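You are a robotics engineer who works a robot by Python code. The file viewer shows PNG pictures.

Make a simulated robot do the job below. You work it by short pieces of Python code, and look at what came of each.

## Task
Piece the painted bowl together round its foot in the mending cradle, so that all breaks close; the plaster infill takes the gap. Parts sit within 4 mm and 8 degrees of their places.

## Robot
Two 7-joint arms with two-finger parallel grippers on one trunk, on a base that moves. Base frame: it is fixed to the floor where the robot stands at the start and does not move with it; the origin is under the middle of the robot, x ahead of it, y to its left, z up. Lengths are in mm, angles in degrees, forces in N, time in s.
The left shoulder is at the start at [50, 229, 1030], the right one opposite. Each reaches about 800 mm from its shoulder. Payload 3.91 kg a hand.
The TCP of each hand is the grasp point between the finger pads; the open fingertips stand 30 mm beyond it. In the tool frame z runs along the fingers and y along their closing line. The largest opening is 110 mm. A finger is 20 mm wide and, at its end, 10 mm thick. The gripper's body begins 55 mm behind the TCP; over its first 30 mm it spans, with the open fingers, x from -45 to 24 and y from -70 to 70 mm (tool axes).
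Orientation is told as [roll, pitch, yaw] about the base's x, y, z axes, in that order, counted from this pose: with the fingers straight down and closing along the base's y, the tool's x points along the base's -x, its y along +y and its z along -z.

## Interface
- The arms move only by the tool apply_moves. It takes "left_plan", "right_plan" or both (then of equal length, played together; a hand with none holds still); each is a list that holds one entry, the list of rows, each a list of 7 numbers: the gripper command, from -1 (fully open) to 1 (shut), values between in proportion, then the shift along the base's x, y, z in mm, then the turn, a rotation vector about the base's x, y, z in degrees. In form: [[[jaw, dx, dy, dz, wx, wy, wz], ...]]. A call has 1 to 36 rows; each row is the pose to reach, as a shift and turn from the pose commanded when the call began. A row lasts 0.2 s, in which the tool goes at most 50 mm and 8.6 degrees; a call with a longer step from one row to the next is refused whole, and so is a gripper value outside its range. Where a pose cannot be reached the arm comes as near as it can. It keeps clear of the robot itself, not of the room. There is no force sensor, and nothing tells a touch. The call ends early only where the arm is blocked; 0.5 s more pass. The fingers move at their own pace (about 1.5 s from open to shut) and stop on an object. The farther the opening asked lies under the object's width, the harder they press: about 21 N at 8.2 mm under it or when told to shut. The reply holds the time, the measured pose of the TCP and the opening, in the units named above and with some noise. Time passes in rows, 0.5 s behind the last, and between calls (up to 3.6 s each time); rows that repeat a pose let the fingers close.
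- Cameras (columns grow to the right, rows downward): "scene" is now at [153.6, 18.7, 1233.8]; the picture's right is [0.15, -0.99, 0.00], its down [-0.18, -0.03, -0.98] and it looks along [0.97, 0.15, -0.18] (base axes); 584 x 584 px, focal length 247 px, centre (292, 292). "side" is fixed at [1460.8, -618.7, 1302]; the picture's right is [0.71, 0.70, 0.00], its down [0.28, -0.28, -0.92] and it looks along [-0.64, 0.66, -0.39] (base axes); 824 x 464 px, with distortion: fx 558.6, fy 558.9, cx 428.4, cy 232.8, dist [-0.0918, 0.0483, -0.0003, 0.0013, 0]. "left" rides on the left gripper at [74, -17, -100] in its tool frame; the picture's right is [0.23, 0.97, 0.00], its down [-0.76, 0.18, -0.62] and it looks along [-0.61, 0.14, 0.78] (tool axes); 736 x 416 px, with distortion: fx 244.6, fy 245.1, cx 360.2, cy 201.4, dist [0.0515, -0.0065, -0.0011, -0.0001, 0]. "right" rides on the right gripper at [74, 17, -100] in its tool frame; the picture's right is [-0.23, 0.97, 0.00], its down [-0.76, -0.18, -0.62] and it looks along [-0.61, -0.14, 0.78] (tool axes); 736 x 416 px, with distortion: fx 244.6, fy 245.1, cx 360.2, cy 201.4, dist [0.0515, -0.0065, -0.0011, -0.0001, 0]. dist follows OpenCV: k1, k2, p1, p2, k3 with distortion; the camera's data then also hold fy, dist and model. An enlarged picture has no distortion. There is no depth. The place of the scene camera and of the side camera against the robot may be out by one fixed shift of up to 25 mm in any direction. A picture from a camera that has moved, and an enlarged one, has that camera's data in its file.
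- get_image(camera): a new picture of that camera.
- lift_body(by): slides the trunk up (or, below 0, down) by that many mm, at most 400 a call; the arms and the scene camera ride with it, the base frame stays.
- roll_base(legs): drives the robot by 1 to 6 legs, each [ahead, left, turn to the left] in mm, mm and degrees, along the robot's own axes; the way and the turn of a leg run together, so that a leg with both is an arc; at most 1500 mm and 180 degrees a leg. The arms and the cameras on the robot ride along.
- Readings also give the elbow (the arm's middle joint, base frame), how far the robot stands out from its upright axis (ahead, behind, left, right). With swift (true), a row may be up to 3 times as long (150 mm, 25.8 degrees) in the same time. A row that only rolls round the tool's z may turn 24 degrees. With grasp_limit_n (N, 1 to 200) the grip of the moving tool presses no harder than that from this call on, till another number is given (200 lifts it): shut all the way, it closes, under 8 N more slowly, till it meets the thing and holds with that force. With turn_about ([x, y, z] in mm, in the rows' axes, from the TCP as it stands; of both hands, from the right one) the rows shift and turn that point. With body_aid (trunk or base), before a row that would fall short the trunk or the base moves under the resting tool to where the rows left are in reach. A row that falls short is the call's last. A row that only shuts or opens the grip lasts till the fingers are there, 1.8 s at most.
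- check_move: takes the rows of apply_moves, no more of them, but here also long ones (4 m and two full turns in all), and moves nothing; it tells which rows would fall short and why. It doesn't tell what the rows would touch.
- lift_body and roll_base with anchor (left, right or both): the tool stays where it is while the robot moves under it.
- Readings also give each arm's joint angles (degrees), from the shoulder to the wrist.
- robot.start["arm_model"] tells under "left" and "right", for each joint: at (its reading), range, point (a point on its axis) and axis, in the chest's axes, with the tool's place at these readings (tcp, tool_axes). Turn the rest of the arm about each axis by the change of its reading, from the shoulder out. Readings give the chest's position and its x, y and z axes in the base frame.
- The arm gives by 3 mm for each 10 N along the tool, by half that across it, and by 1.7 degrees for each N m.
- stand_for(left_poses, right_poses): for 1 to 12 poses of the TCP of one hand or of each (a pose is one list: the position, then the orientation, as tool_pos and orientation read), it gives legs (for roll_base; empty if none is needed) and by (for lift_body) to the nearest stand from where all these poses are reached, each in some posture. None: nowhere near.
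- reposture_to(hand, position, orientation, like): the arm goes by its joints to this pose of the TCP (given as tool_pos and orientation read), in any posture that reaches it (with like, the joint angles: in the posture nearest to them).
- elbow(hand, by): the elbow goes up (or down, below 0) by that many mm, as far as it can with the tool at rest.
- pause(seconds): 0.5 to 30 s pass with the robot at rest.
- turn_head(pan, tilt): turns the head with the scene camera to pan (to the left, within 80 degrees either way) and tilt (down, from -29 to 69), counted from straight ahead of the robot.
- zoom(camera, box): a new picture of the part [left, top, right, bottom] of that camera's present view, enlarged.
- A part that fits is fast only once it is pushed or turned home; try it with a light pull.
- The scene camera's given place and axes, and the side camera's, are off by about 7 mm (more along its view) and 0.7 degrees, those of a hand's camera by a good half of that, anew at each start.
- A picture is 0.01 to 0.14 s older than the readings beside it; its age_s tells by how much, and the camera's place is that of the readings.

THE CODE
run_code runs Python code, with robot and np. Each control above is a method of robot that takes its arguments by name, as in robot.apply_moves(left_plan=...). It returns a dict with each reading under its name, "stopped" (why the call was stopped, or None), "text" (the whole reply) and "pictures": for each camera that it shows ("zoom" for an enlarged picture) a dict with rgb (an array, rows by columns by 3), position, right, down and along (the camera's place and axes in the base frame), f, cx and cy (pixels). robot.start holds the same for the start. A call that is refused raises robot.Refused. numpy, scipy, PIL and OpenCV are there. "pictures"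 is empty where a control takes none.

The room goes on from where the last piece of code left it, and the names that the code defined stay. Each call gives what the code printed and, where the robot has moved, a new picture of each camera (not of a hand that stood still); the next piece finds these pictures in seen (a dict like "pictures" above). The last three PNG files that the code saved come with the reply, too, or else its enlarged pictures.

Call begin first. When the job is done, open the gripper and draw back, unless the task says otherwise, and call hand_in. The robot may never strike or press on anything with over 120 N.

Request:
begin()

```text
The code runs in /workdir/runs/start0.
clock: 0.0
left_tool_pos: [390.1, 235.7, 1118.6]
left_orientation: [0.0, 0.0, 0.0]
left_opening: 109.9
left_joint angles: [-17.5, 143.9, 41.5, 95.7, 141.6, -94.0, 36.4]
left_elbow: [142.7, 401.5, 1270.9]
right_tool_pos: [399.7, -120.4, 1151.1]
right_orientation: [-0.1, 0.0, 0.1]
right_opening: 110.0
right_joint angles: [127.4, 27.9, -83.6, 84.1, -56.8, 115.2, -114.3]
right_elbow: [274.1, -359.2, 1205.8]
trunk travel left (down, up): [-250.0, 253.0]
robot x, y, heading: [2.3, -0.7, 0.2]
stands out: [444.0, 295.0, 476.0, 422.0]
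chest position: [-0.1, -0.7, 1029.1]
chest axes: [[1.0, 0.0, 0.0], [0.0, 1.0, 0.0], [0.0, 0.0, 1.0]]
head pan, tilt: [8.6, 10.3]
at 0 s; pictures: scene, right, left, side
```

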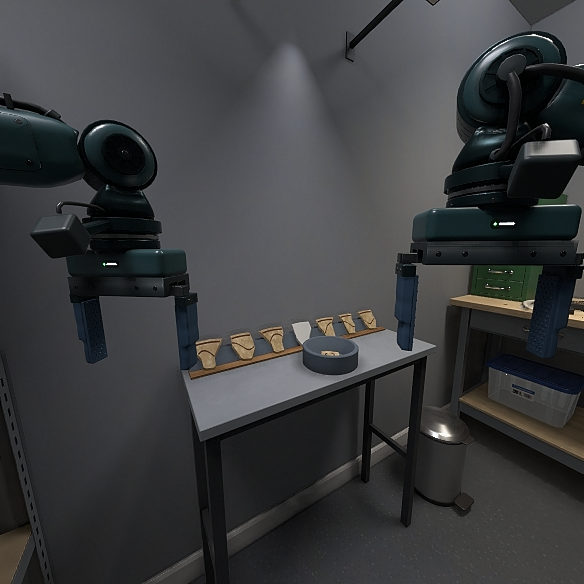

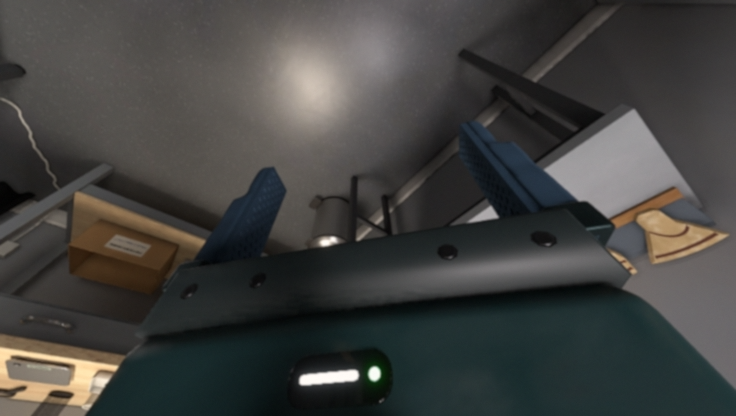

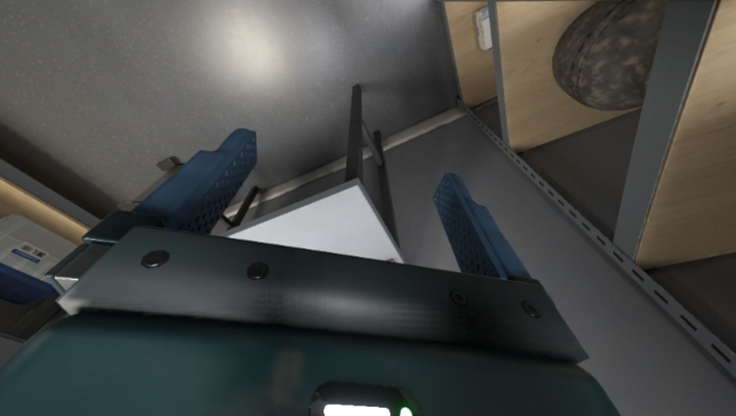

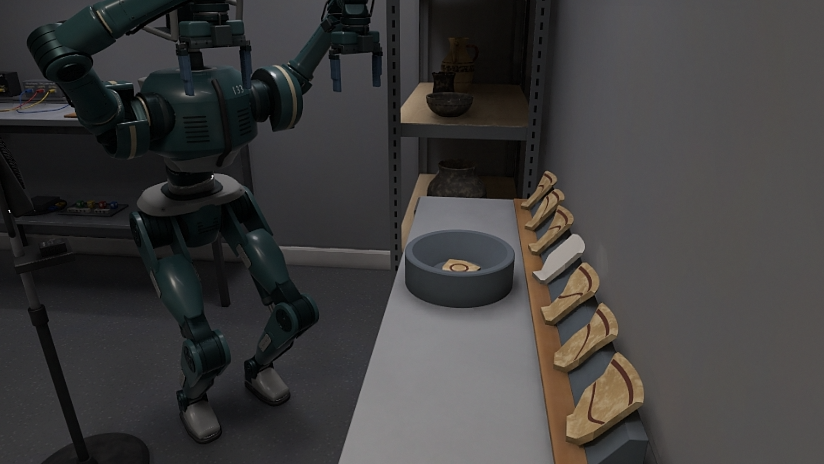

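```python
import json
print({k:(v if k not in('pictures','text') else None) for k,v in robot.start.items()})
for k,p in robot.start['pictures'].items():
    print(k,{a:b for a,b in p.items() if a!='rgb'})
r=robot.zoom(camera='scene',box=[180,280,400,400])
r2=robot.zoom(camera='side',box=[390,150,690,464])
r3=robot.zoom(camera='side',box=[400,215,530,315])
print({a:b for a,b in r['pictures']['zoom'].items() if a!='rgb'}, r['pictures']['zoom']['rgb'].shape)
```

```text
{'stopped': None, 'text': None, 'clock': 0.0, 'left_tool_pos': [390.1, 235.7, 1118.6], 'left_orientation': [0.0, 0.0, 0.0], 'left_opening': 109.9, 'left_joint angles': [-17.5, 143.9, 41.5, 95.7, 141.6, -94.0, 36.4], 'left_elbow': [142.7, 401.5, 1270.9], 'right_tool_pos': [399.7, -120.4, 1151.1], 'right_orientation': [-0.1, 0.0, 0.1], 'right_opening': 110.0, 'right_joint angles': [127.4, 27.9, -83.6, 84.1, -56.8, 115.2, -114.3], 'right_elbow': [274.1, -359.2, 1205.8], 'trunk travel left (down, up)': [-250.0, 253.0], 'robot x, y, heading': [2.3, -0.7, 0.2], 'stands out': [444.0, 295.0, 476.0, 422.0], 'chest position': [-0.1, -0.7, 1029.1], 'chest axes': [[1.0, 0.0, 0.0], [0.0, 1.0, 0.0], [0.0, 0.0, 1.0]], 'head pan, tilt': [8.6, 10.3], 'pictures': None, 'arm_model': {'left': {'at': [-17.46, 143.89, 41.46, 95.74, 141.58, -93.99, 36.35], 'range': [[-66.0, 170.0], [-23.0, 147.0], [-147.0, 147.0], [2.0, 144.0], [-164.0, 164.0], [-115.0, 115.0], [-172.0, 172.0]], 'point': [[50.0, 164.6, 0.0], [50.0, 229.0, 0.0], [72.5, 283.8, 71.7], [141.8, 401.0, 241.9], [225.4, 354.9, 264.2], [389.3, 234.3, 278.4], [389.3, 234.3, 223.4]], 'axis': [[0.0, -1.0, 0.0], [0.9539, 0.0, -0.3], [-0.2424, -0.5893, -0.7707], [0.4991, 0.6055, -0.6199], [-0.8036, 0.5911, -0.0696], [-0.5926, -0.8055, -0.0001], [-0.0001, 0.0, 1.0]], 'slides':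 [False, False, False, False, False, False, False], 'tcp': [389.4, 234.3, 88.4], 'tool_axes': [[-1.0, -0.0002, -0.0001], [-0.0002, 1.0, 0.0], [0.0001, 0.0, -1.0]]}, 'right': {'at': [127.42, 27.93, -83.59, 84.08, -56.75, 115.16, -114.27], 'range': [[-66.0, 170.0], [-23.0, 147.0], [-147.0, 147.0], [2.0, 144.0], [-164.0, 164.0], [-115.0, 115.0], [-172.0, 172.0]], 'point': [[50.0, -164.6, 0.0], [50.0, -229.0, 0.0], [115.3, -272.6, 49.9], [273.6, -356.7, 173.9], [322.7, -288.6, 224.6], [398.7, -120.3, 311.3], [398.6, -120.3, 256.3]], 'axis': [[0.0, -1.0, 0.0], [0.6077, 0.0, -0.7942], [0.7017, -0.4685, 0.5369], [-0.6454, -0.0987, 0.7574], [0.3726, 0.825, 0.425], [-0.9115, 0.4113, 0.0007], [-0.0007, 0.0001, -1.0]], 'slides': [False, False, False, False, False, False, False], 'tcp': [398.5, -120.3, 121.3], 'tool_axes': [[-1.0, 0.0003, 0.0007], [0.0003, 1.0, 0.0001], [-0.0007, 0.0001, -1.0]]}}}
scene {'position': array([ 153.6,   18.7, 1233.8]), 'right': array([ 0.1493, -0.9888,  0.    ]), 'down': array([-0.1774, -0.0268, -0.9838]), 'along': array([ 0.9728,  0.1468, -0.1794]), 'f': 247.0, 'cx': 292.0, 'cy': 292.0, 'age_s': 0.038}
right {'position': array([ 323.9, -103.5, 1251.3]), 'right': array([0.2282, 0.9736, 0.0013]), 'down': array([ 0.7614, -0.1794,  0.6229]), 'along': array([ 0.6067, -0.1411, -0.7823]), 'f': 244.6, 'cx': 360.2, 'cy': 201.4, 'fy': 245.1, 'dist': array([ 0.0515, -0.0065, -0.0011, -0.0001,  0.    ]), 'model': 'radial', 'age_s': 0.023}
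left {'position': array([ 316.3,  217.6, 1218.9]), 'right': array([-2.275e-01,  9.738e-01,  2.000e-04]), 'down': array([0.7623, 0.178 , 0.6223]), 'along': array([ 0.6059,  0.1417, -0.7828]), 'f': 244.6, 'cx': 360.2, 'cy': 201.4, 'fy': 245.1, 'dist': array([ 0.0515, -0.0065, -0.0011, -0.0001,  0.    ]), 'model': 'radial', 'age_s': 0.048}
side {'position': array([1460.8, -618.7, 1302. ]), 'right': array([0.714 , 0.7002, 0.    ]), 'down': array([ 0.2754, -0.2809, -0.9194]), 'along': array([-0.6437,  0.6564, -0.3934]), 'f': 558.6, 'cx': 428.4, 'cy': 232.8, 'fy': 558.9, 'dist': array([-0.0918,  0.0483, -0.0003,  0.0013,  0.    ]), 'model': 'radial', 'age_s': 0.088}
{'position': array([ 153.6,   18.7, 1233.8]), 'right': array([ 0.1493, -0.9888,  0.    ]), 'down': array([-0.1774, -0.0268, -0.9838]), 'along': array([ 0.9728,  0.1468, -0.1794]), 'f': 655.7, 'cx': 297.3, 'cy': 164.6, 'age_s': 0.038} (584, 584, 3)
at 0 s; pictures: 002_zoom.png, 003_zoom.png, 004_zoom.png
```

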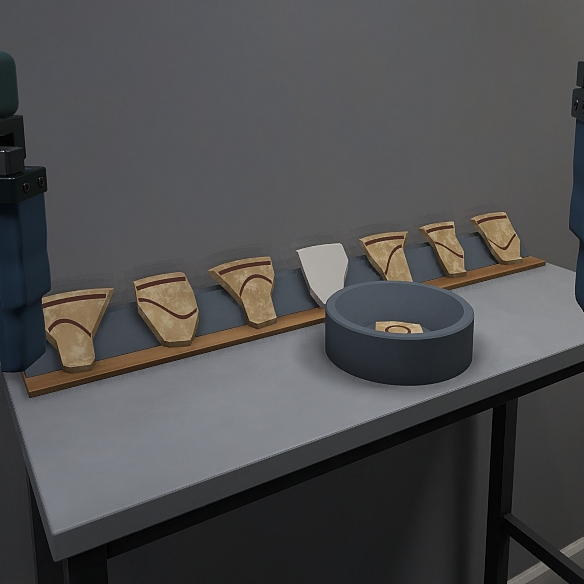

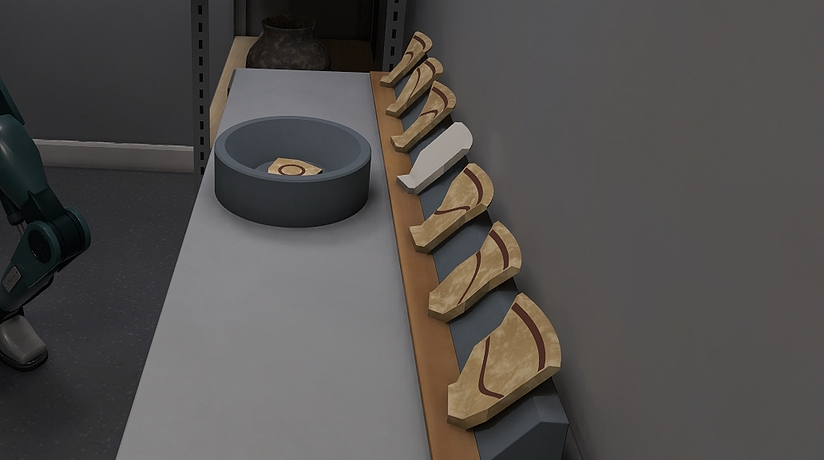

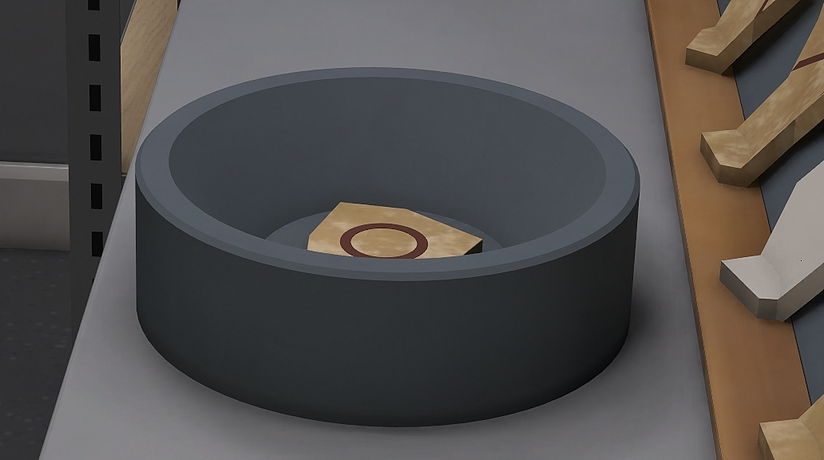

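```python
import cv2, os
from PIL import Image
from scipy.spatial.transform import Rotation as Rot
np.set_printoptions(precision=2,suppress=True,linewidth=160)
def ray(p,uv):
    uv=np.array(uv,float).reshape(-1,2)
    if 'dist' in p and p.get('dist') is not None:
        K=np.array([[p['f'],0,p['cx']],[0,p['fy'],p['cy']],[0,0,1]])
        n=cv2.undistortPointsIter(uv.reshape(-1,1,2),K,np.array(p['dist'],float),None,None,(cv2.TERM_CRITERIA_COUNT|cv2.TERM_CRITERIA_EPS,100,1e-10)).reshape(-1,2)
    else:
        n=(uv-[p['cx'],p['cy']])/p['f']
    d=n[:,:1]*p['right']+n[:,1:]*p['down']+p['along']
    return d/np.linalg.norm(d,axis=1,keepdims=True)
def proj(p,X):
    X=np.array(X,float).reshape(-1,3)-p['position']
    c=np.stack([X@p['right'],X@p['down'],X@p['along']],1)
    x=c[:,0]/c[:,2];y=c[:,1]/c[:,2]
    if 'dist' in p and p.get('dist') is not None:
        k1,k2,p1,p2,k3=p['dist'];r2=x*x+y*y
        s=1+k1*r2+k2*r2*r2+k3*r2**3
        x,y=x*s+2*p1*x*y+p2*(r2+2*x*x),y*s+p1*(r2+2*y*y)+2*p2*x*y
        return np.stack([x*p['f']+p['cx'],y*p['fy']+p['cy']],1)
    return np.stack([x*p['f']+p['cx'],y*p['f']+p['cy']],1)
def tri(obs):
    A=np.zeros((3,3));b=np.zeros(3)
    for p,uv in obs:
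        d=ray(p,uv)[0];M=np.eye(3)-np.outer(d,d);A+=M;b+=M@p['position']
    X=np.linalg.solve(A,b)
    res=[np.linalg.norm(np.cross(X-p['position'],ray(p,uv)[0])) for p,uv in obs]
    return X,np.array(res)
def onz(p,uv,z):
    d=ray(p,uv);t=(z-p['position'][2])/d[:,2]
    return p['position']+d*t[:,None]
zs=r['pictures']['zoom'];zd=r2['pictures']['zoom'];zc=r3['pictures']['zoom']
S=robot.start['pictures']
print('foot',tri([(zs,(398,329)),(zc,(384,241))]))
print('table front left',tri([(S['scene'],(199,431)),(S['side'],(419,197))]))
print('rack left front',tri([(zs,(28,391)),(zd,(371,72))]))
print('plaster bottom',tri([(zs,(262,323)),(zd,(399,143))]))
print('s1 bottom',tri([(zs,(79,366)),(zd,(386,79))]))
print('s7 bottom',tri([(zs,(511,260)),(zd,(455,412))]))
print(onz(S['scene'],[(199,431),(437,345),(182,372)],850))
print(os.listdir('.'))
```

```text
foot (array([920.28,   7.4 , 888.37]), array([2.59, 2.59]))
table front left (array([563.86, 269.11, 859.96]), array([5.85, 5.85]))
rack left front (array([747.9 , 397.2 , 867.11]), array([4., 4.]))
plaster bottom (array([947.51, 184.3 , 872.79]), array([2.07, 2.07]))
s1 bottom (array([798.35, 365.15, 874.49]), array([1.93, 1.93]))
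s7 bottom (array([1251.88, -182.63,  875.  ]), array([4.36, 4.36]))
[[ 581.23  282.59  850.  ]
 [1158.44 -413.18  850.  ]
 [ 807.74  464.49  850.  ]]
['now.json', '.link', '.new', '.mark', '.shown', 'printed.txt', 'pics']
at 0 s; pictures: none, as the robot has not moved
```

```python
print(onz(S['side'],[(100,455),(150,455),(200,430),(270,395),(225,305)],0))
ims=[]
for pan,tilt in [(-70,40),(-20,45),(50,40)]:
    robot.turn_head(pan=pan,tilt=tilt)
    p=robot.get_image(camera='scene')['pictures']['scene'];ims.append(p)
Image.fromarray(np.hstack([p['rgb'] for p in ims])).save('look.png')
```

```text
[[-166.51 -429.93    0.  ]
 [ -56.28 -315.02    0.  ]
 [ -51.93 -151.08    0.  ]
 [ -44.82  110.04    0.  ]
 [-747.02  295.56    0.  ]]
at 5 s; pictures: scene, side, look.png
```

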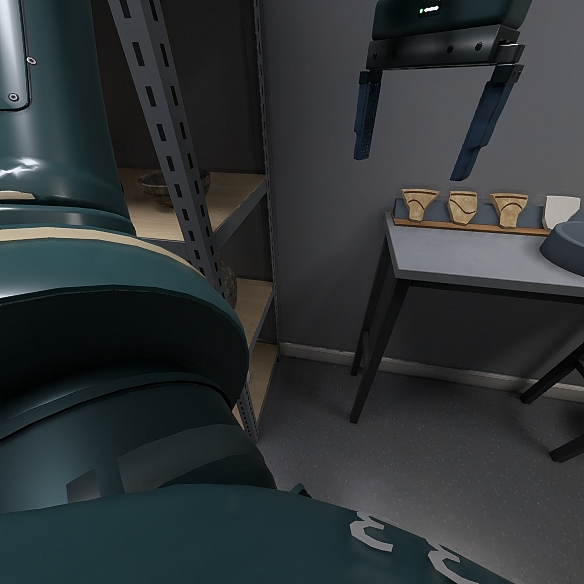

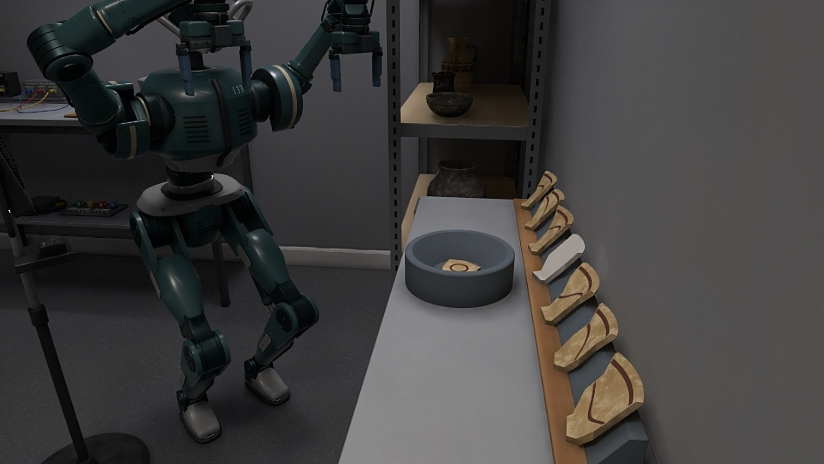

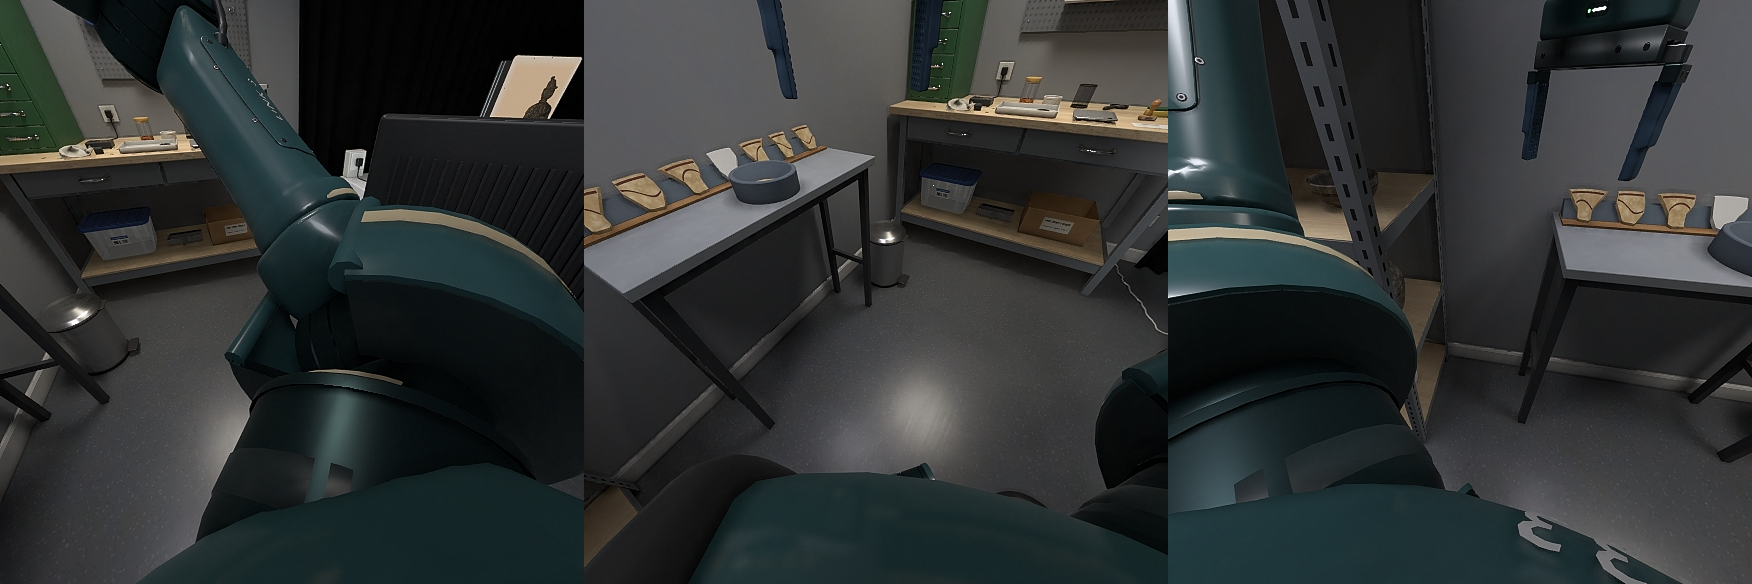

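```python
robot.turn_head(pan=0,tilt=35)
r=robot.roll_base(legs=[[280,-40,0],[240,-280,0],[0,0,39.5]])
print(r['text'])
```

```text
clock: 13.4
left_tool_pos: [668.3, 110.9, 1119.4]
left_orientation: [-0.1, 0.0, 40.2]
left_opening: 109.9
left_joint angles: [-17.4, 143.9, 41.5, 95.7, 141.6, -94.0, 36.4]
left_elbow: [368.7, 79.9, 1270.9]
right_tool_pos: [904.2, -154.3, 1151.1]
right_orientation: [0.0, 0.1, 40.2]
right_opening: 110.0
right_joint angles: [127.4, 27.9, -83.6, 84.1, -56.8, 115.2, -114.3]
right_elbow: [963.0, -415.8, 1200.5]
trunk travel left (down, up): [-250.0, 253.0]
robot x, y, heading: [519.3, -318.3, 40.3]
stands out: [444.0, 295.0, 476.0, 422.0]
chest position: [522.1, -319.0, 1029.6]
chest axes: [[0.7641, 0.6452, 0.0], [-0.6452, 0.7641, 0.0002], [0.0001, -0.0001, 1.0]]
head pan, tilt: [0.0, 34.9]
at 13 s; pictures: scene, right, left, side
```

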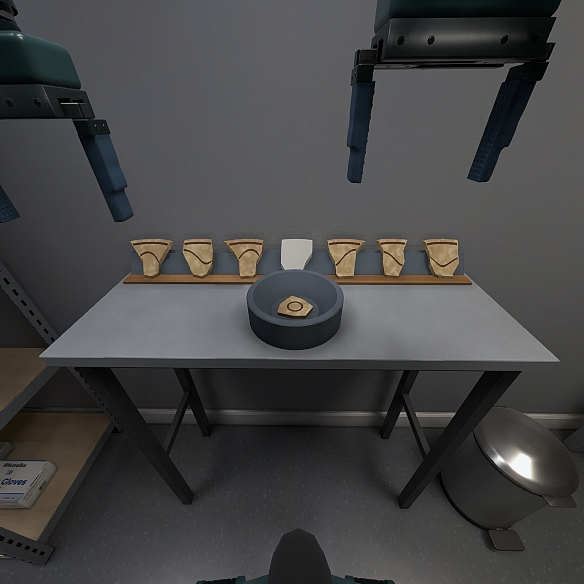

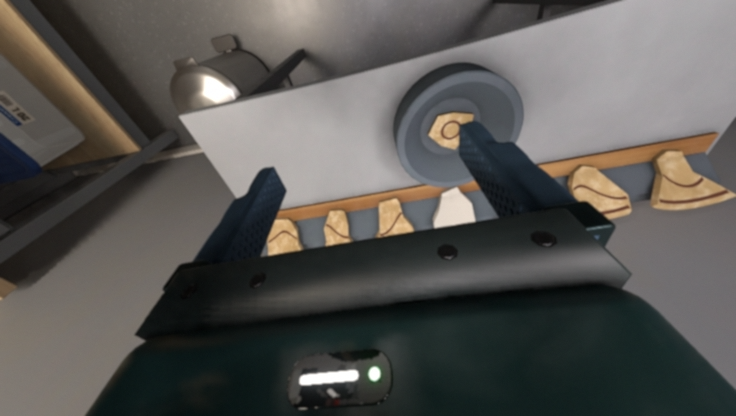

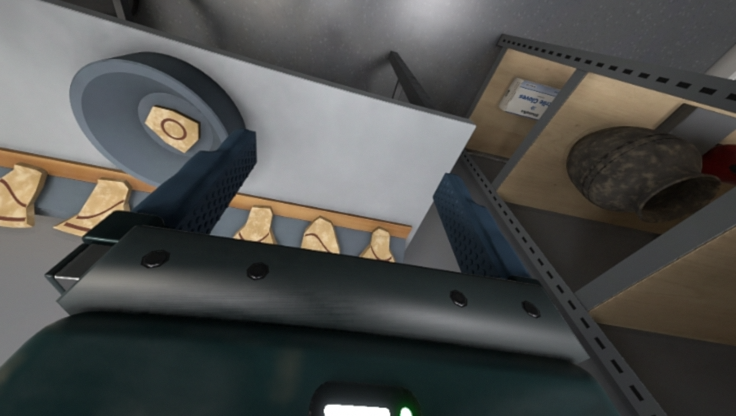

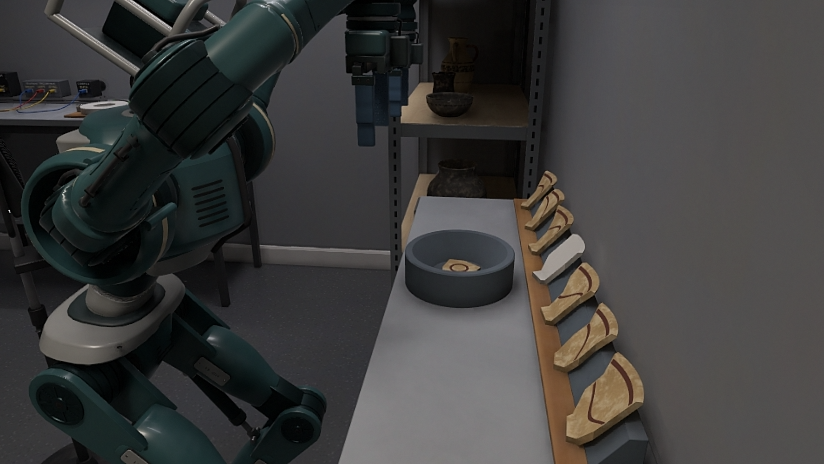

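```python
import pickle
def zoom(cam,cx,cy,w):
    H,W={'scene':(584,584),'side':(464,824),'left':(416,736),'right':(416,736)}[cam]
    h=w*H/W
    return robot.zoom(camera=cam,box=[cx-w/2,cy-h/2,cx+w/2,cy+h/2])['pictures']['zoom']
DB={}
DB['A_l']=zoom('scene',175,258,97)
DB['A_m']=zoom('scene',270,258,97)
DB['A_r']=zoom('scene',368,258,97)
DB['A_rr']=zoom('scene',425,258,97)
DB['A_c']=zoom('scene',295,305,104)
Image.fromarray(np.vstack([np.hstack([DB[k]['rgb'][140:440] for k in ['A_l','A_m']]),np.hstack([DB[k]['rgb'][140:440] for k in ['A_r','A_rr']])])).save('sh.png')
Image.fromarray(DB['A_c']['rgb']).resize((1168,1168),Image.BICUBIC).save('c.png')
print({a:b for a,b in DB['A_c'].items() if a!='rgb'})
```

```text
{'position': array([ 632.8, -225.9, 1181.3]), 'right': array([ 0.65, -0.76, -0.  ]), 'down': array([-0.44, -0.37, -0.82]), 'along': array([ 0.63,  0.53, -0.57]), 'f': 1387.0, 'cx': 275.2, 'cy': 219.0, 'age_s': 0.046}
at 13 s; pictures: sh.png, c.png
```

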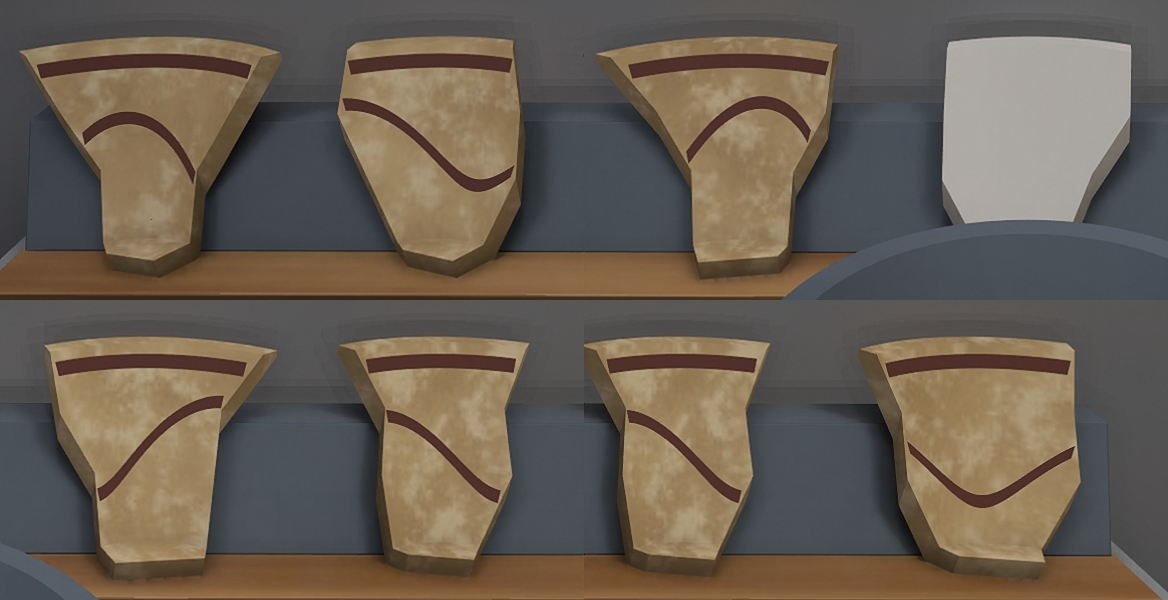

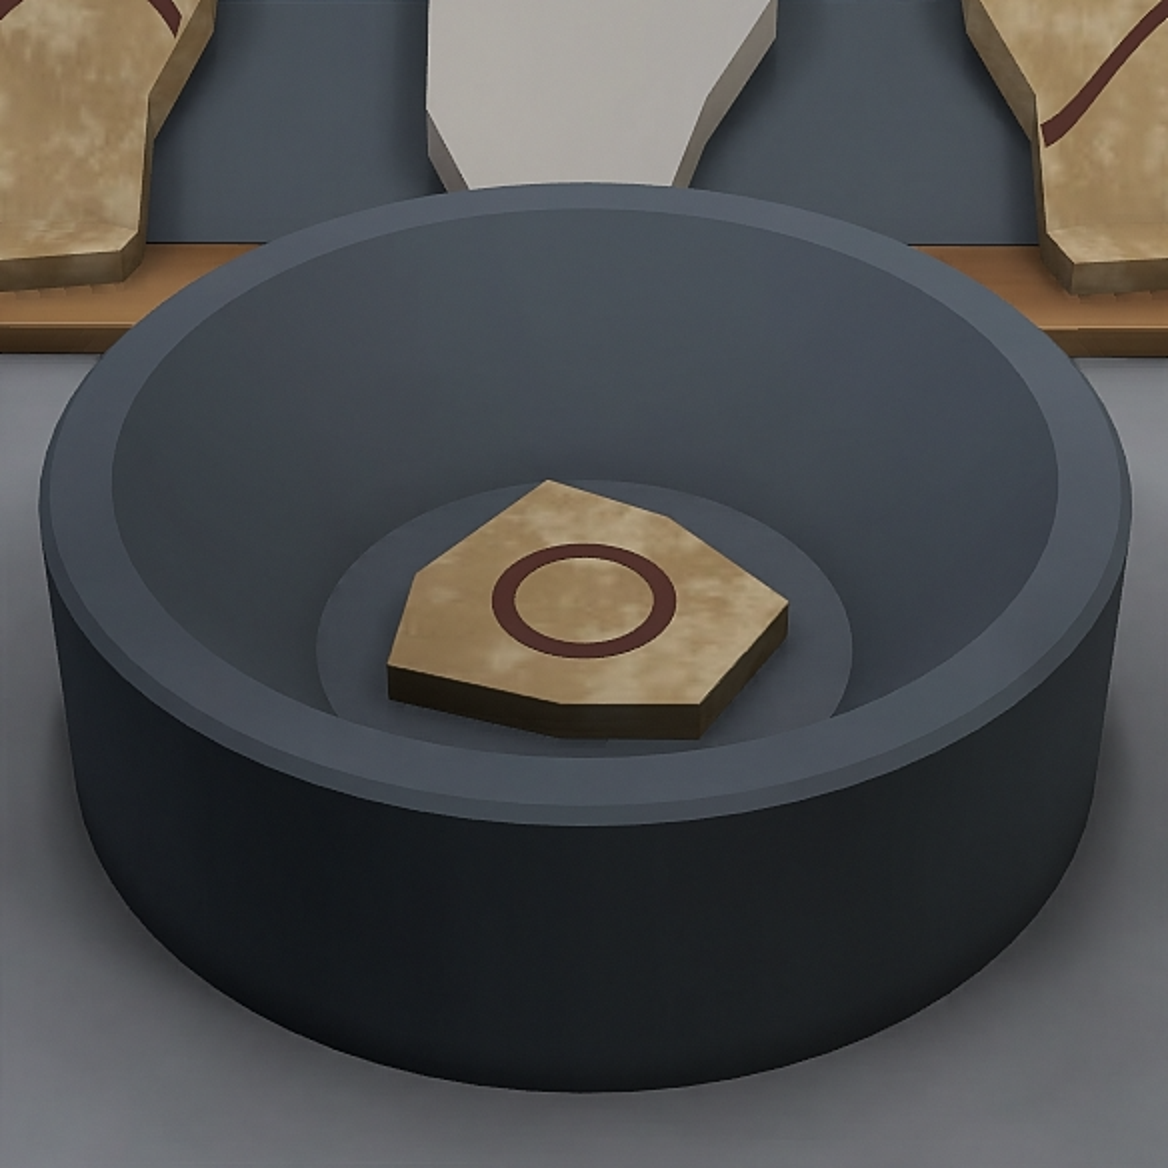

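```python
sc=seen['scene']
print(onz(sc,[(295,426),(207,436),(385,438),(190,504),(402,508)],0))
th=np.radians(40.3);U=np.array([np.cos(th),np.sin(th),0]);V=np.array([-np.sin(th),np.cos(th),0]);Z=np.array([0,0,1.])
P=onz(sc,[(295,426),(207,436),(385,438),(190,504),(402,508)],0);print(P@U,P@V)
P=onz(sc,[(40,356),(558,360),(124,283),(472,285)],860);print(P@U,P@V)
DB['S7']=zoom('side',606,400,190)
DB['S6']=zoom('side',586,335,160)
DB['S45']=zoom('side',565,280,170)
DB['S123']=zoom('side',550,212,160)
Image.fromarray(np.vstack([np.hstack([DB[k]['rgb'] for k in ['S7','S6']]),np.hstack([DB[k]['rgb'] for k in ['S45','S123']])])).save('sh.png')
```

```text
[[1094.05  145.33    0.  ]
 [ 801.07  423.01    0.  ]
 [1315.57 -199.87    0.  ]
 [ 618.71  262.84    0.  ]
 [1119.61 -348.55    0.  ]]
[928.39 884.55 874.07 641.88 628.46] [ -596.78  -195.5  -1003.34  -199.71  -989.98]
[612.59 602.25 835.75 824.92] [ -164.28 -1015.61  -179.58 -1009.04]
at 13 s; pictures: sh.png
```

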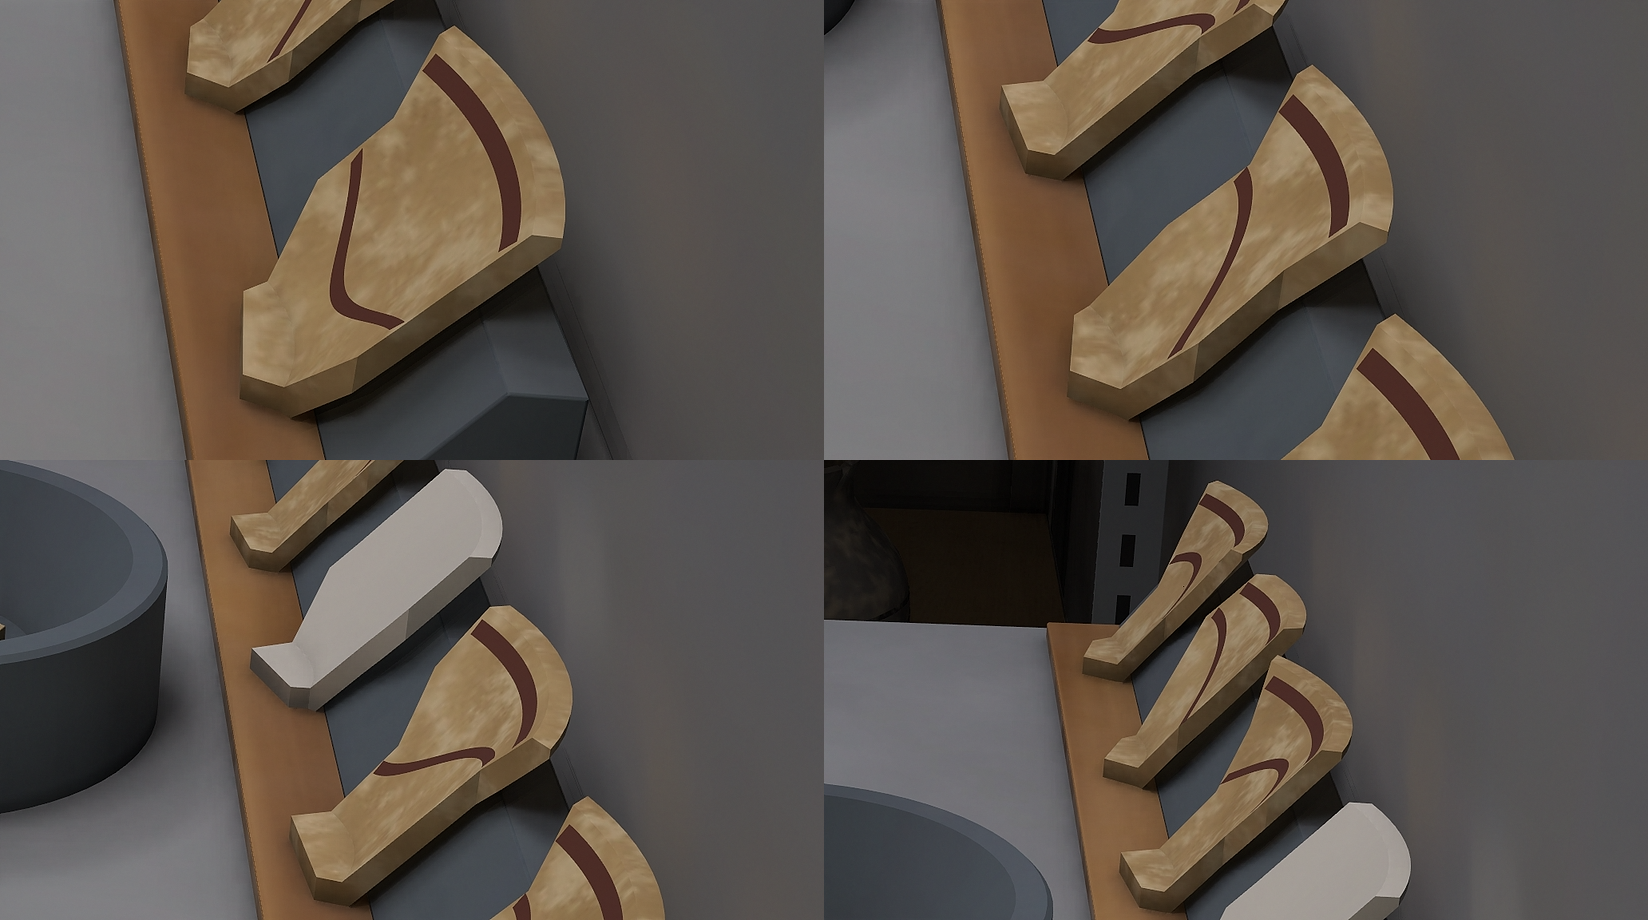

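```python
def T(X):
    X=np.array(X,float).reshape(-1,3);return np.stack([X@U,X@V,X[:,2]],1)
def tt(name,obs):
    X,res=tri(obs);print(name,T(X)[0],res)
rr=DB['A_rr'];s7=DB['S7']
off=lambda x,y:(x-584,y-300+140)
tt('toe R top',[(rr,off(1044,561)),(s7,(241,376))])
tt('toe R bot',[(rr,off(1043,577)),(s7,(241,398))])
tt('toe L top',[(rr,off(953,558)),(s7,(244,291))])
tt('kink R',[(rr,off(1042,548)),(s7,(285,387))])
tt('k2 R',[(rr,off(1081,482)),(s7,(357,359))])
tt('rim in R',[(rr,off(1074,350)),(s7,(531,235))])
tt('rim out R',[(rr,off(1067,343)),(s7,(563,238))])
tt('rim in L',[(rr,off(877,353)),(s7,(441,33))])
tt('rack top front R',[(rr,off(1108,423)),(s7,(512,394))])
tt('rack top back R',[(rr,off(1088,406)),(s7,(586,401))])
p=zoom('scene',295,420,97);Image.fromarray(p['rgb']).save('a.png');DB['wall']=p
p=zoom('scene',470,275,97);Image.fromarray(p['rgb']).save('b.png');DB['corner']=p
```

```text
toe R top [ 827.71 -959.28  880.06] [2.85 2.85]
toe R bot [ 827.61 -960.86  873.6 ] [2.11 2.11]
toe L top [ 833.27 -926.82  878.63] [2.31 2.31]
kink R [ 837.61 -963.34  880.53] [2.34 2.34]
k2 R [ 850.05 -976.81  903.04] [2.31 2.31]
rim in R [ 884.92 -977.57  943.27] [2. 2.]
rim out R [ 891.85 -978.48  943.43] [1.83 1.83]
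rim in L [ 882.49 -898.48  943.36] [1.75 1.75]
rack top front R [ 878.97 -998.94  914.77] [1.77 1.77]
rack top back R [ 895.24 -999.96  914.66] [1.62 1.62]
at 13 s; pictures: a.png, b.png
```

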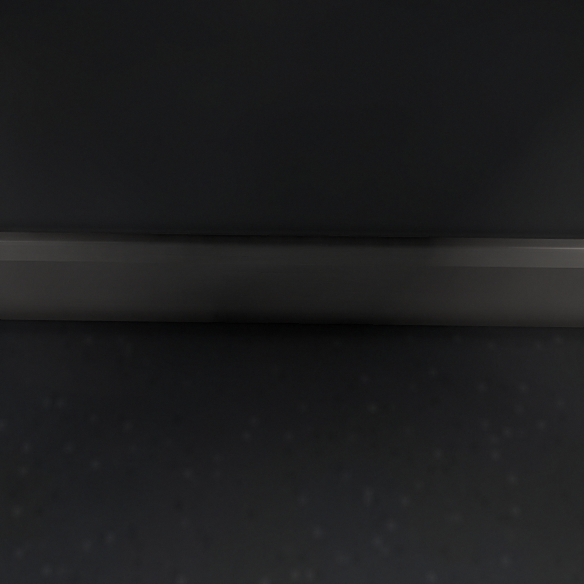

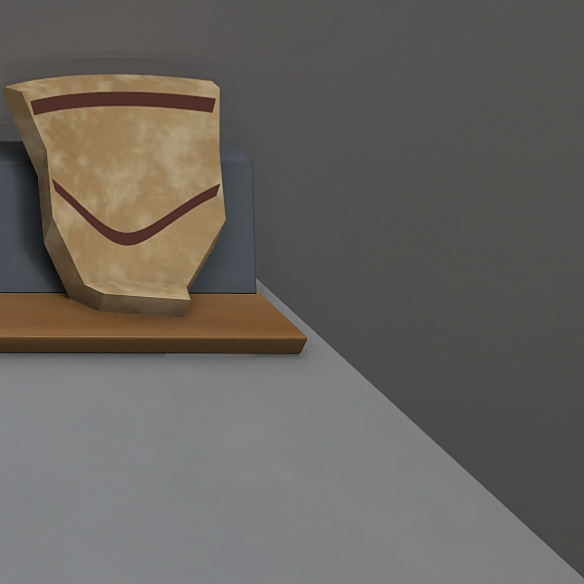

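```python
robot.turn_head(pan=-10,tilt=-29)
p=robot.get_image(camera='scene')['pictures']['scene'];DB['up']=p
Image.fromarray(np.hstack([p['rgb'],S['scene']['rgb']])).save('a.png')
Image.fromarray(S['scene']['rgb'][0:100,310:410]).resize((800,800),Image.BICUBIC).save('b.png')
```

```text
at 15 s; pictures: scene, side, a.png, b.png
```

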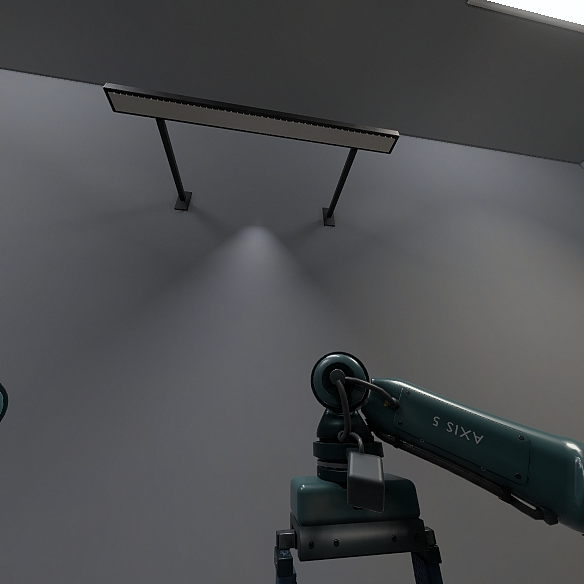

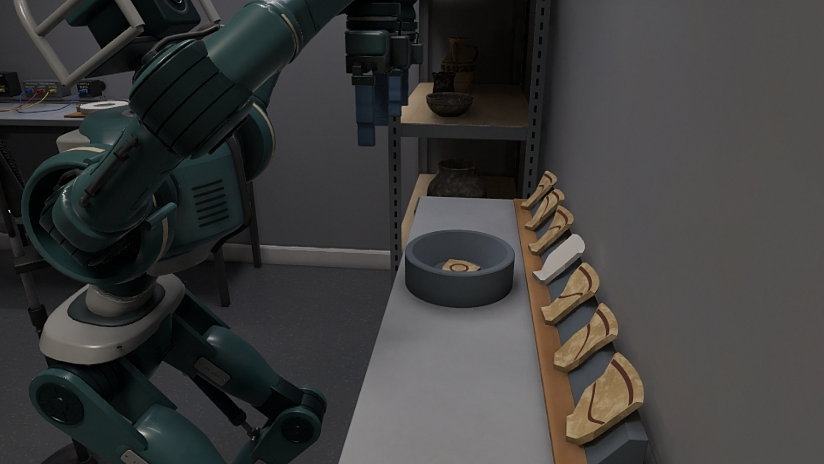

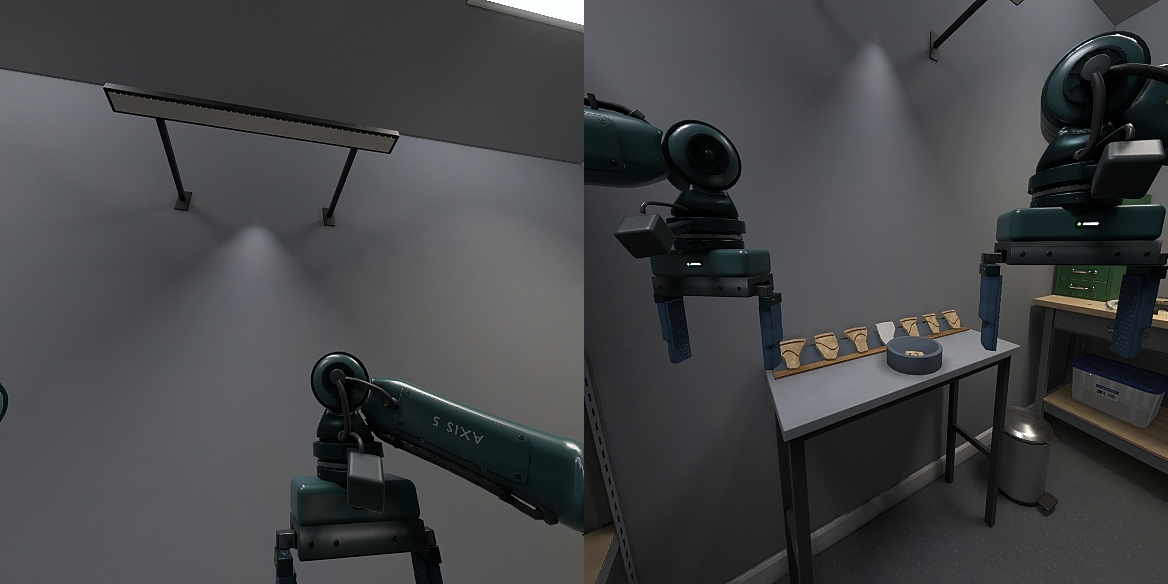

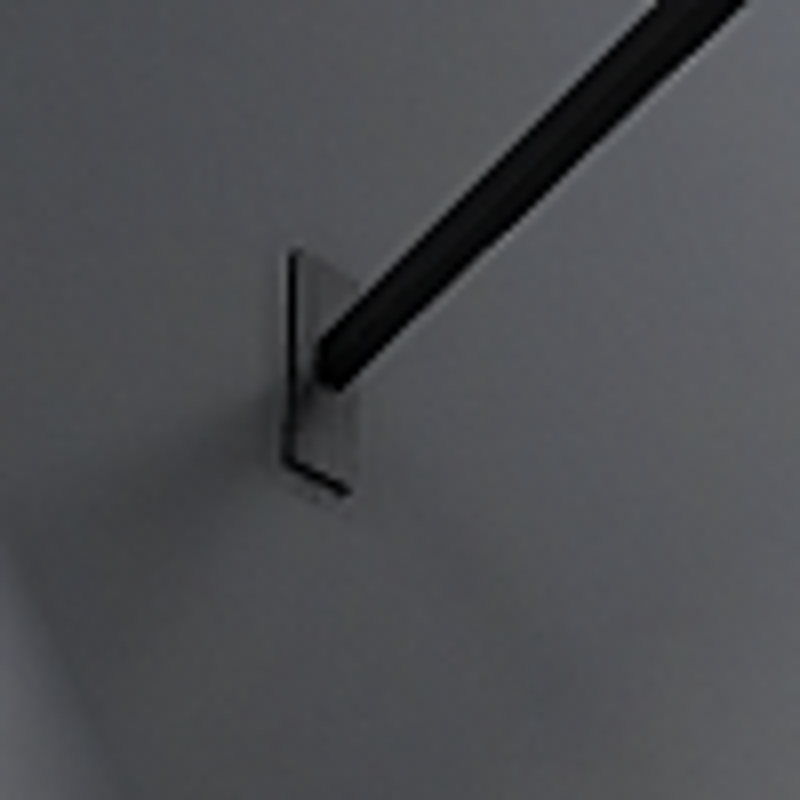

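```python
p=zoom('scene',329,217,97);Image.fromarray(p['rgb']).save('a.png');DB['br']=p
tt('br',[(S['scene'],(310+286/8,462/8)),(DB['up'],(323.5,225))])
tt('br',[(S['scene'],(310+346/8,497/8)),(DB['up'],(335,226.5))])
tt('br',[(S['scene'],(310+290/8,250/8)),(DB['up'],(322.5,208))])
r=robot.turn_head(pan=0,tilt=40)
print(r['text'])
print(open('now.json').read()[:1500])
```

```text
br [ 933.83 -820.16 1933.72] [0.57 0.57]
br [ 937.84 -863.67 1936.88] [1.21 1.21]
br [ 939.53 -823.61 2023.68] [0.78 0.78]
clock: 17.0
left_tool_pos: [668.0, 111.2, 1119.3]
left_orientation: [-0.1, 0.0, 40.2]
left_opening: 109.9
left_joint angles: [-17.5, 143.9, 41.5, 95.7, 141.6, -94.0, 36.4]
left_elbow: [368.7, 79.9, 1270.9]
right_tool_pos: [904.0, -154.0, 1151.1]
right_orientation: [0.0, 0.1, 40.2]
right_opening: 110.0
right_joint angles: [127.4, 27.9, -83.6, 84.1, -56.8, 115.2, -114.3]
right_elbow: [963.0, -415.8, 1200.5]
trunk travel left (down, up): [-250.0, 253.0]
robot x, y, heading: [519.3, -318.3, 40.3]
stands out: [444.0, 295.0, 476.0, 422.0]
chest position: [522.0, -318.9, 1029.6]
chest axes: [[0.7638, 0.6455, 0.0], [-0.6455, 0.7638, 0.0], [0.0, 0.0, 1.0]]
head pan, tilt: [0.0, 40.0]
{"scene": "pics/028_scene", "right": "pics/028_right", "left": "pics/028_left", "side": "pics/028_side"}
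at 17 s; pictures: scene, side, a.png
```

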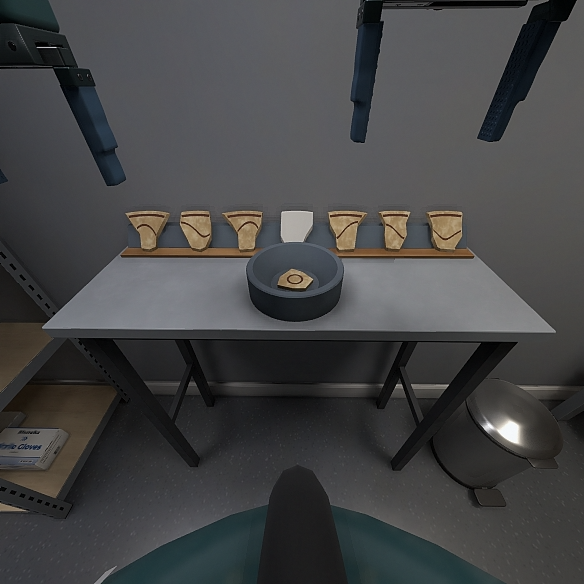

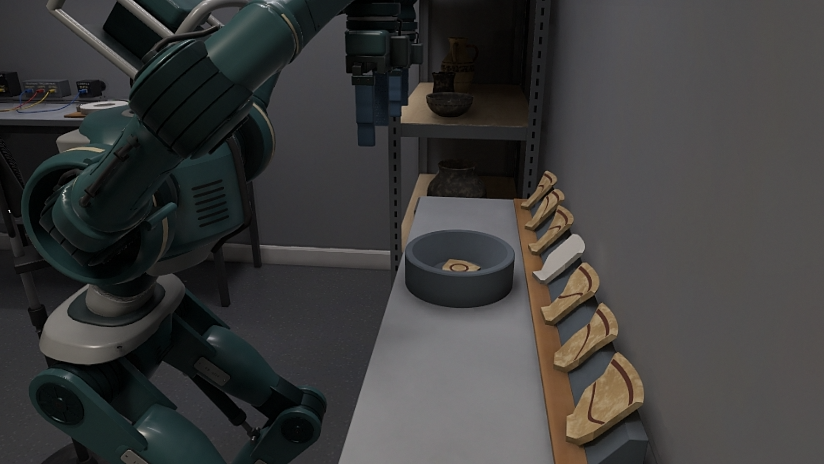

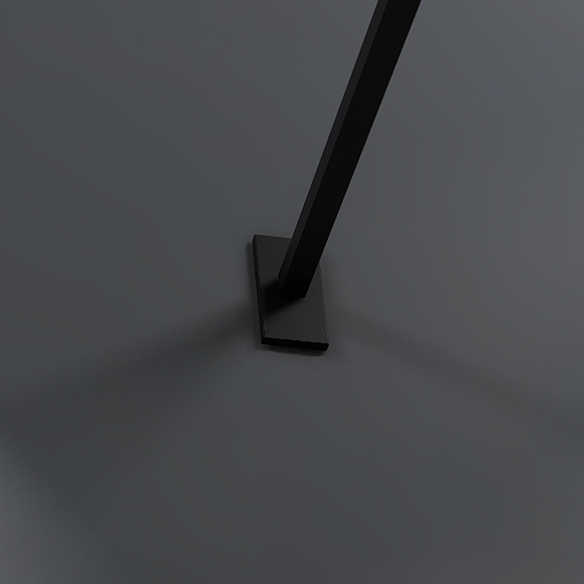

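```python
from scipy.optimize import least_squares
th=np.radians(39.6)
RT=Rot.from_euler('z',th).as_matrix(); OT=np.array([920.,7.,0.])   # table frame
def toT(X): return (np.array(X,float)-OT)@RT
def toB(X): return np.array(X,float)@RT.T+OT
R0=np.diag([-1.,1,-1])
def o2R(o): return Rot.from_euler('xyz',o,degrees=True).as_matrix()@R0
def R2o(R): return Rot.from_matrix(R@R0).as_euler('xyz',degrees=True)
def Rx(a): return Rot.from_euler('x',a,degrees=True).as_matrix()
def Ry(a): return Rot.from_euler('y',a,degrees=True).as_matrix()
def Rz(a): return Rot.from_euler('z',a,degrees=True).as_matrix()
def RV(v): return Rot.from_rotvec(np.array(v,float),degrees=True).as_matrix()
def LOG(R): return Rot.from_matrix(R).as_rotvec(degrees=True)
ST={'r':None}
def upd(r):
    if 'left_tool_pos' in r: ST['r']=r
    if r.get('stopped'): print('STOPPED:',r['stopped'])
    return r
def pose(h,r=None):
    r=r or ST['r'];return toT(r[h+'_tool_pos']),RT.T@o2R(r[h+'_orientation'])
def Q(h): return np.array(ST['r'][h+'_joint angles'])
AM=robot.start['arm_model']
def chest():
    r=ST['r'];return toT(r['chest position']),RT.T@np.array(r['chest axes']).T
def _rod(a,t):
    K=np.array([[0,-a[2],a[1]],[a[2],0,-a[0]],[-a[1],a[0],0]]);return np.eye(3)+np.sin(t)*K+(1-np.cos(t))*K@K
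_AM={h:(np.array(AM[h]['at']),np.array(AM[h]['point']),np.array([np.array(a)/np.linalg.norm(a) for a in AM[h]['axis']]),np.array(AM[h]['tcp']),np.array(AM[h]['tool_axes']).T,np.array(AM[h]['range'])) for h in('left','right')}
def fk(h,q,ch=None,full=False):
    at,pt,ax,tcp,Rt,rg=_AM[h];cp,cR=ch or chest()
    R=cR.copy();t=cp.copy();P=[];A=[]
    for i in range(7):
        P.append(R@pt[i]+t);A.append(R@ax[i])
        Ri=_rod(ax[i],np.radians(q[i]-at[i]));t=t+R@(pt[i]-Ri@pt[i]);R=R@Ri
    if full: return R@tcp+t,R@Rt,np.array(P),np.array(A)
    return R@tcp+t,R@Rt
def ik(h,p,R,q0,ch=None,it=60,mid=0.0,marg=2):
    rg=_AM[h][5];q=np.array(q0,float);c=rg.mean(1);w=(rg[:,1]-rg[:,0])/2
    for k in range(it):
        x,Rr,P,A=fk(h,q,ch,True)
        e=np.r_[p-x,200*np.radians(LOG(R@Rr.T))]
        J=np.vstack([np.cross(A,x-P).T,200*A.T])
        Jp=J.T@np.linalg.inv(J@J.T+25*np.eye(6))
        dq=np.degrees(Jp@e)
        if mid and k<it-12:
            g=-((q-c)/w)**5*mid;dq+=(np.eye(7)-Jp@J)@g
        m=np.abs(dq).max()
        if m>20: dq*=20/m
        q=np.clip(q+dq,rg[:,0]+marg,rg[:,1]-marg)
        if not mid and np.abs(e).max()<0.02: break
    x,Rr=fk(h,q,ch);return q,np.linalg.norm(p-x)+3*np.linalg.norm(LOG(R@Rr.T))
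def margin(h,q):
    rg=_AM[h][5];return np.minimum(q-rg[:,0],rg[:,1]-q).min()
upd(r)
for h in('left','right'):
    print(pose(h)[0],fk(h,Q(h))[0],LOG(pose(h)[1]@fk(h,Q(h))[1].T))
r=upd(robot.lift_body(by=200));print(r['text'])
r=upd(robot.turn_head(pan=0,tilt=50))
```

```text
[-127.75  240.92 1119.3 ] [-127.37  240.79 1118.07] [-0.07 -0.01 -0.05]
[-114.95 -113.85 1151.1 ] [-114.61 -113.52 1150.65] [ 0.09  0.06 -0.03]
clock: 20.0
left_tool_pos: [667.8, 110.6, 1318.1]
left_orientation: [-0.1, 0.0, 40.2]
left_opening: 109.9
left_joint angles: [-17.4, 144.0, 41.4, 95.5, 141.7, -94.1, 36.2]
left_elbow: [370.8, 77.1, 1468.5]
right_tool_pos: [903.4, -152.8, 1350.5]
right_orientation: [0.0, 0.2, 40.2]
right_opening: 110.0
right_joint angles: [127.5, 27.8, -83.5, 83.9, -56.7, 115.3, -114.3]
right_elbow: [959.3, -413.7, 1402.7]
trunk travel left (down, up): [-450.0, 53.0]
robot x, y, heading: [519.3, -318.2, 40.3]
stands out: [444.0, 295.0, 475.0, 421.0]
chest position: [523.1, -319.5, 1228.3]
chest axes: [[0.7638, 0.6455, -0.0001], [-0.6455, 0.7638, -0.0001], [0.0, 0.0001, 1.0]]
head pan, tilt: [0.0, 40.0]
at 21 s; pictures: scene, right, left, side
```

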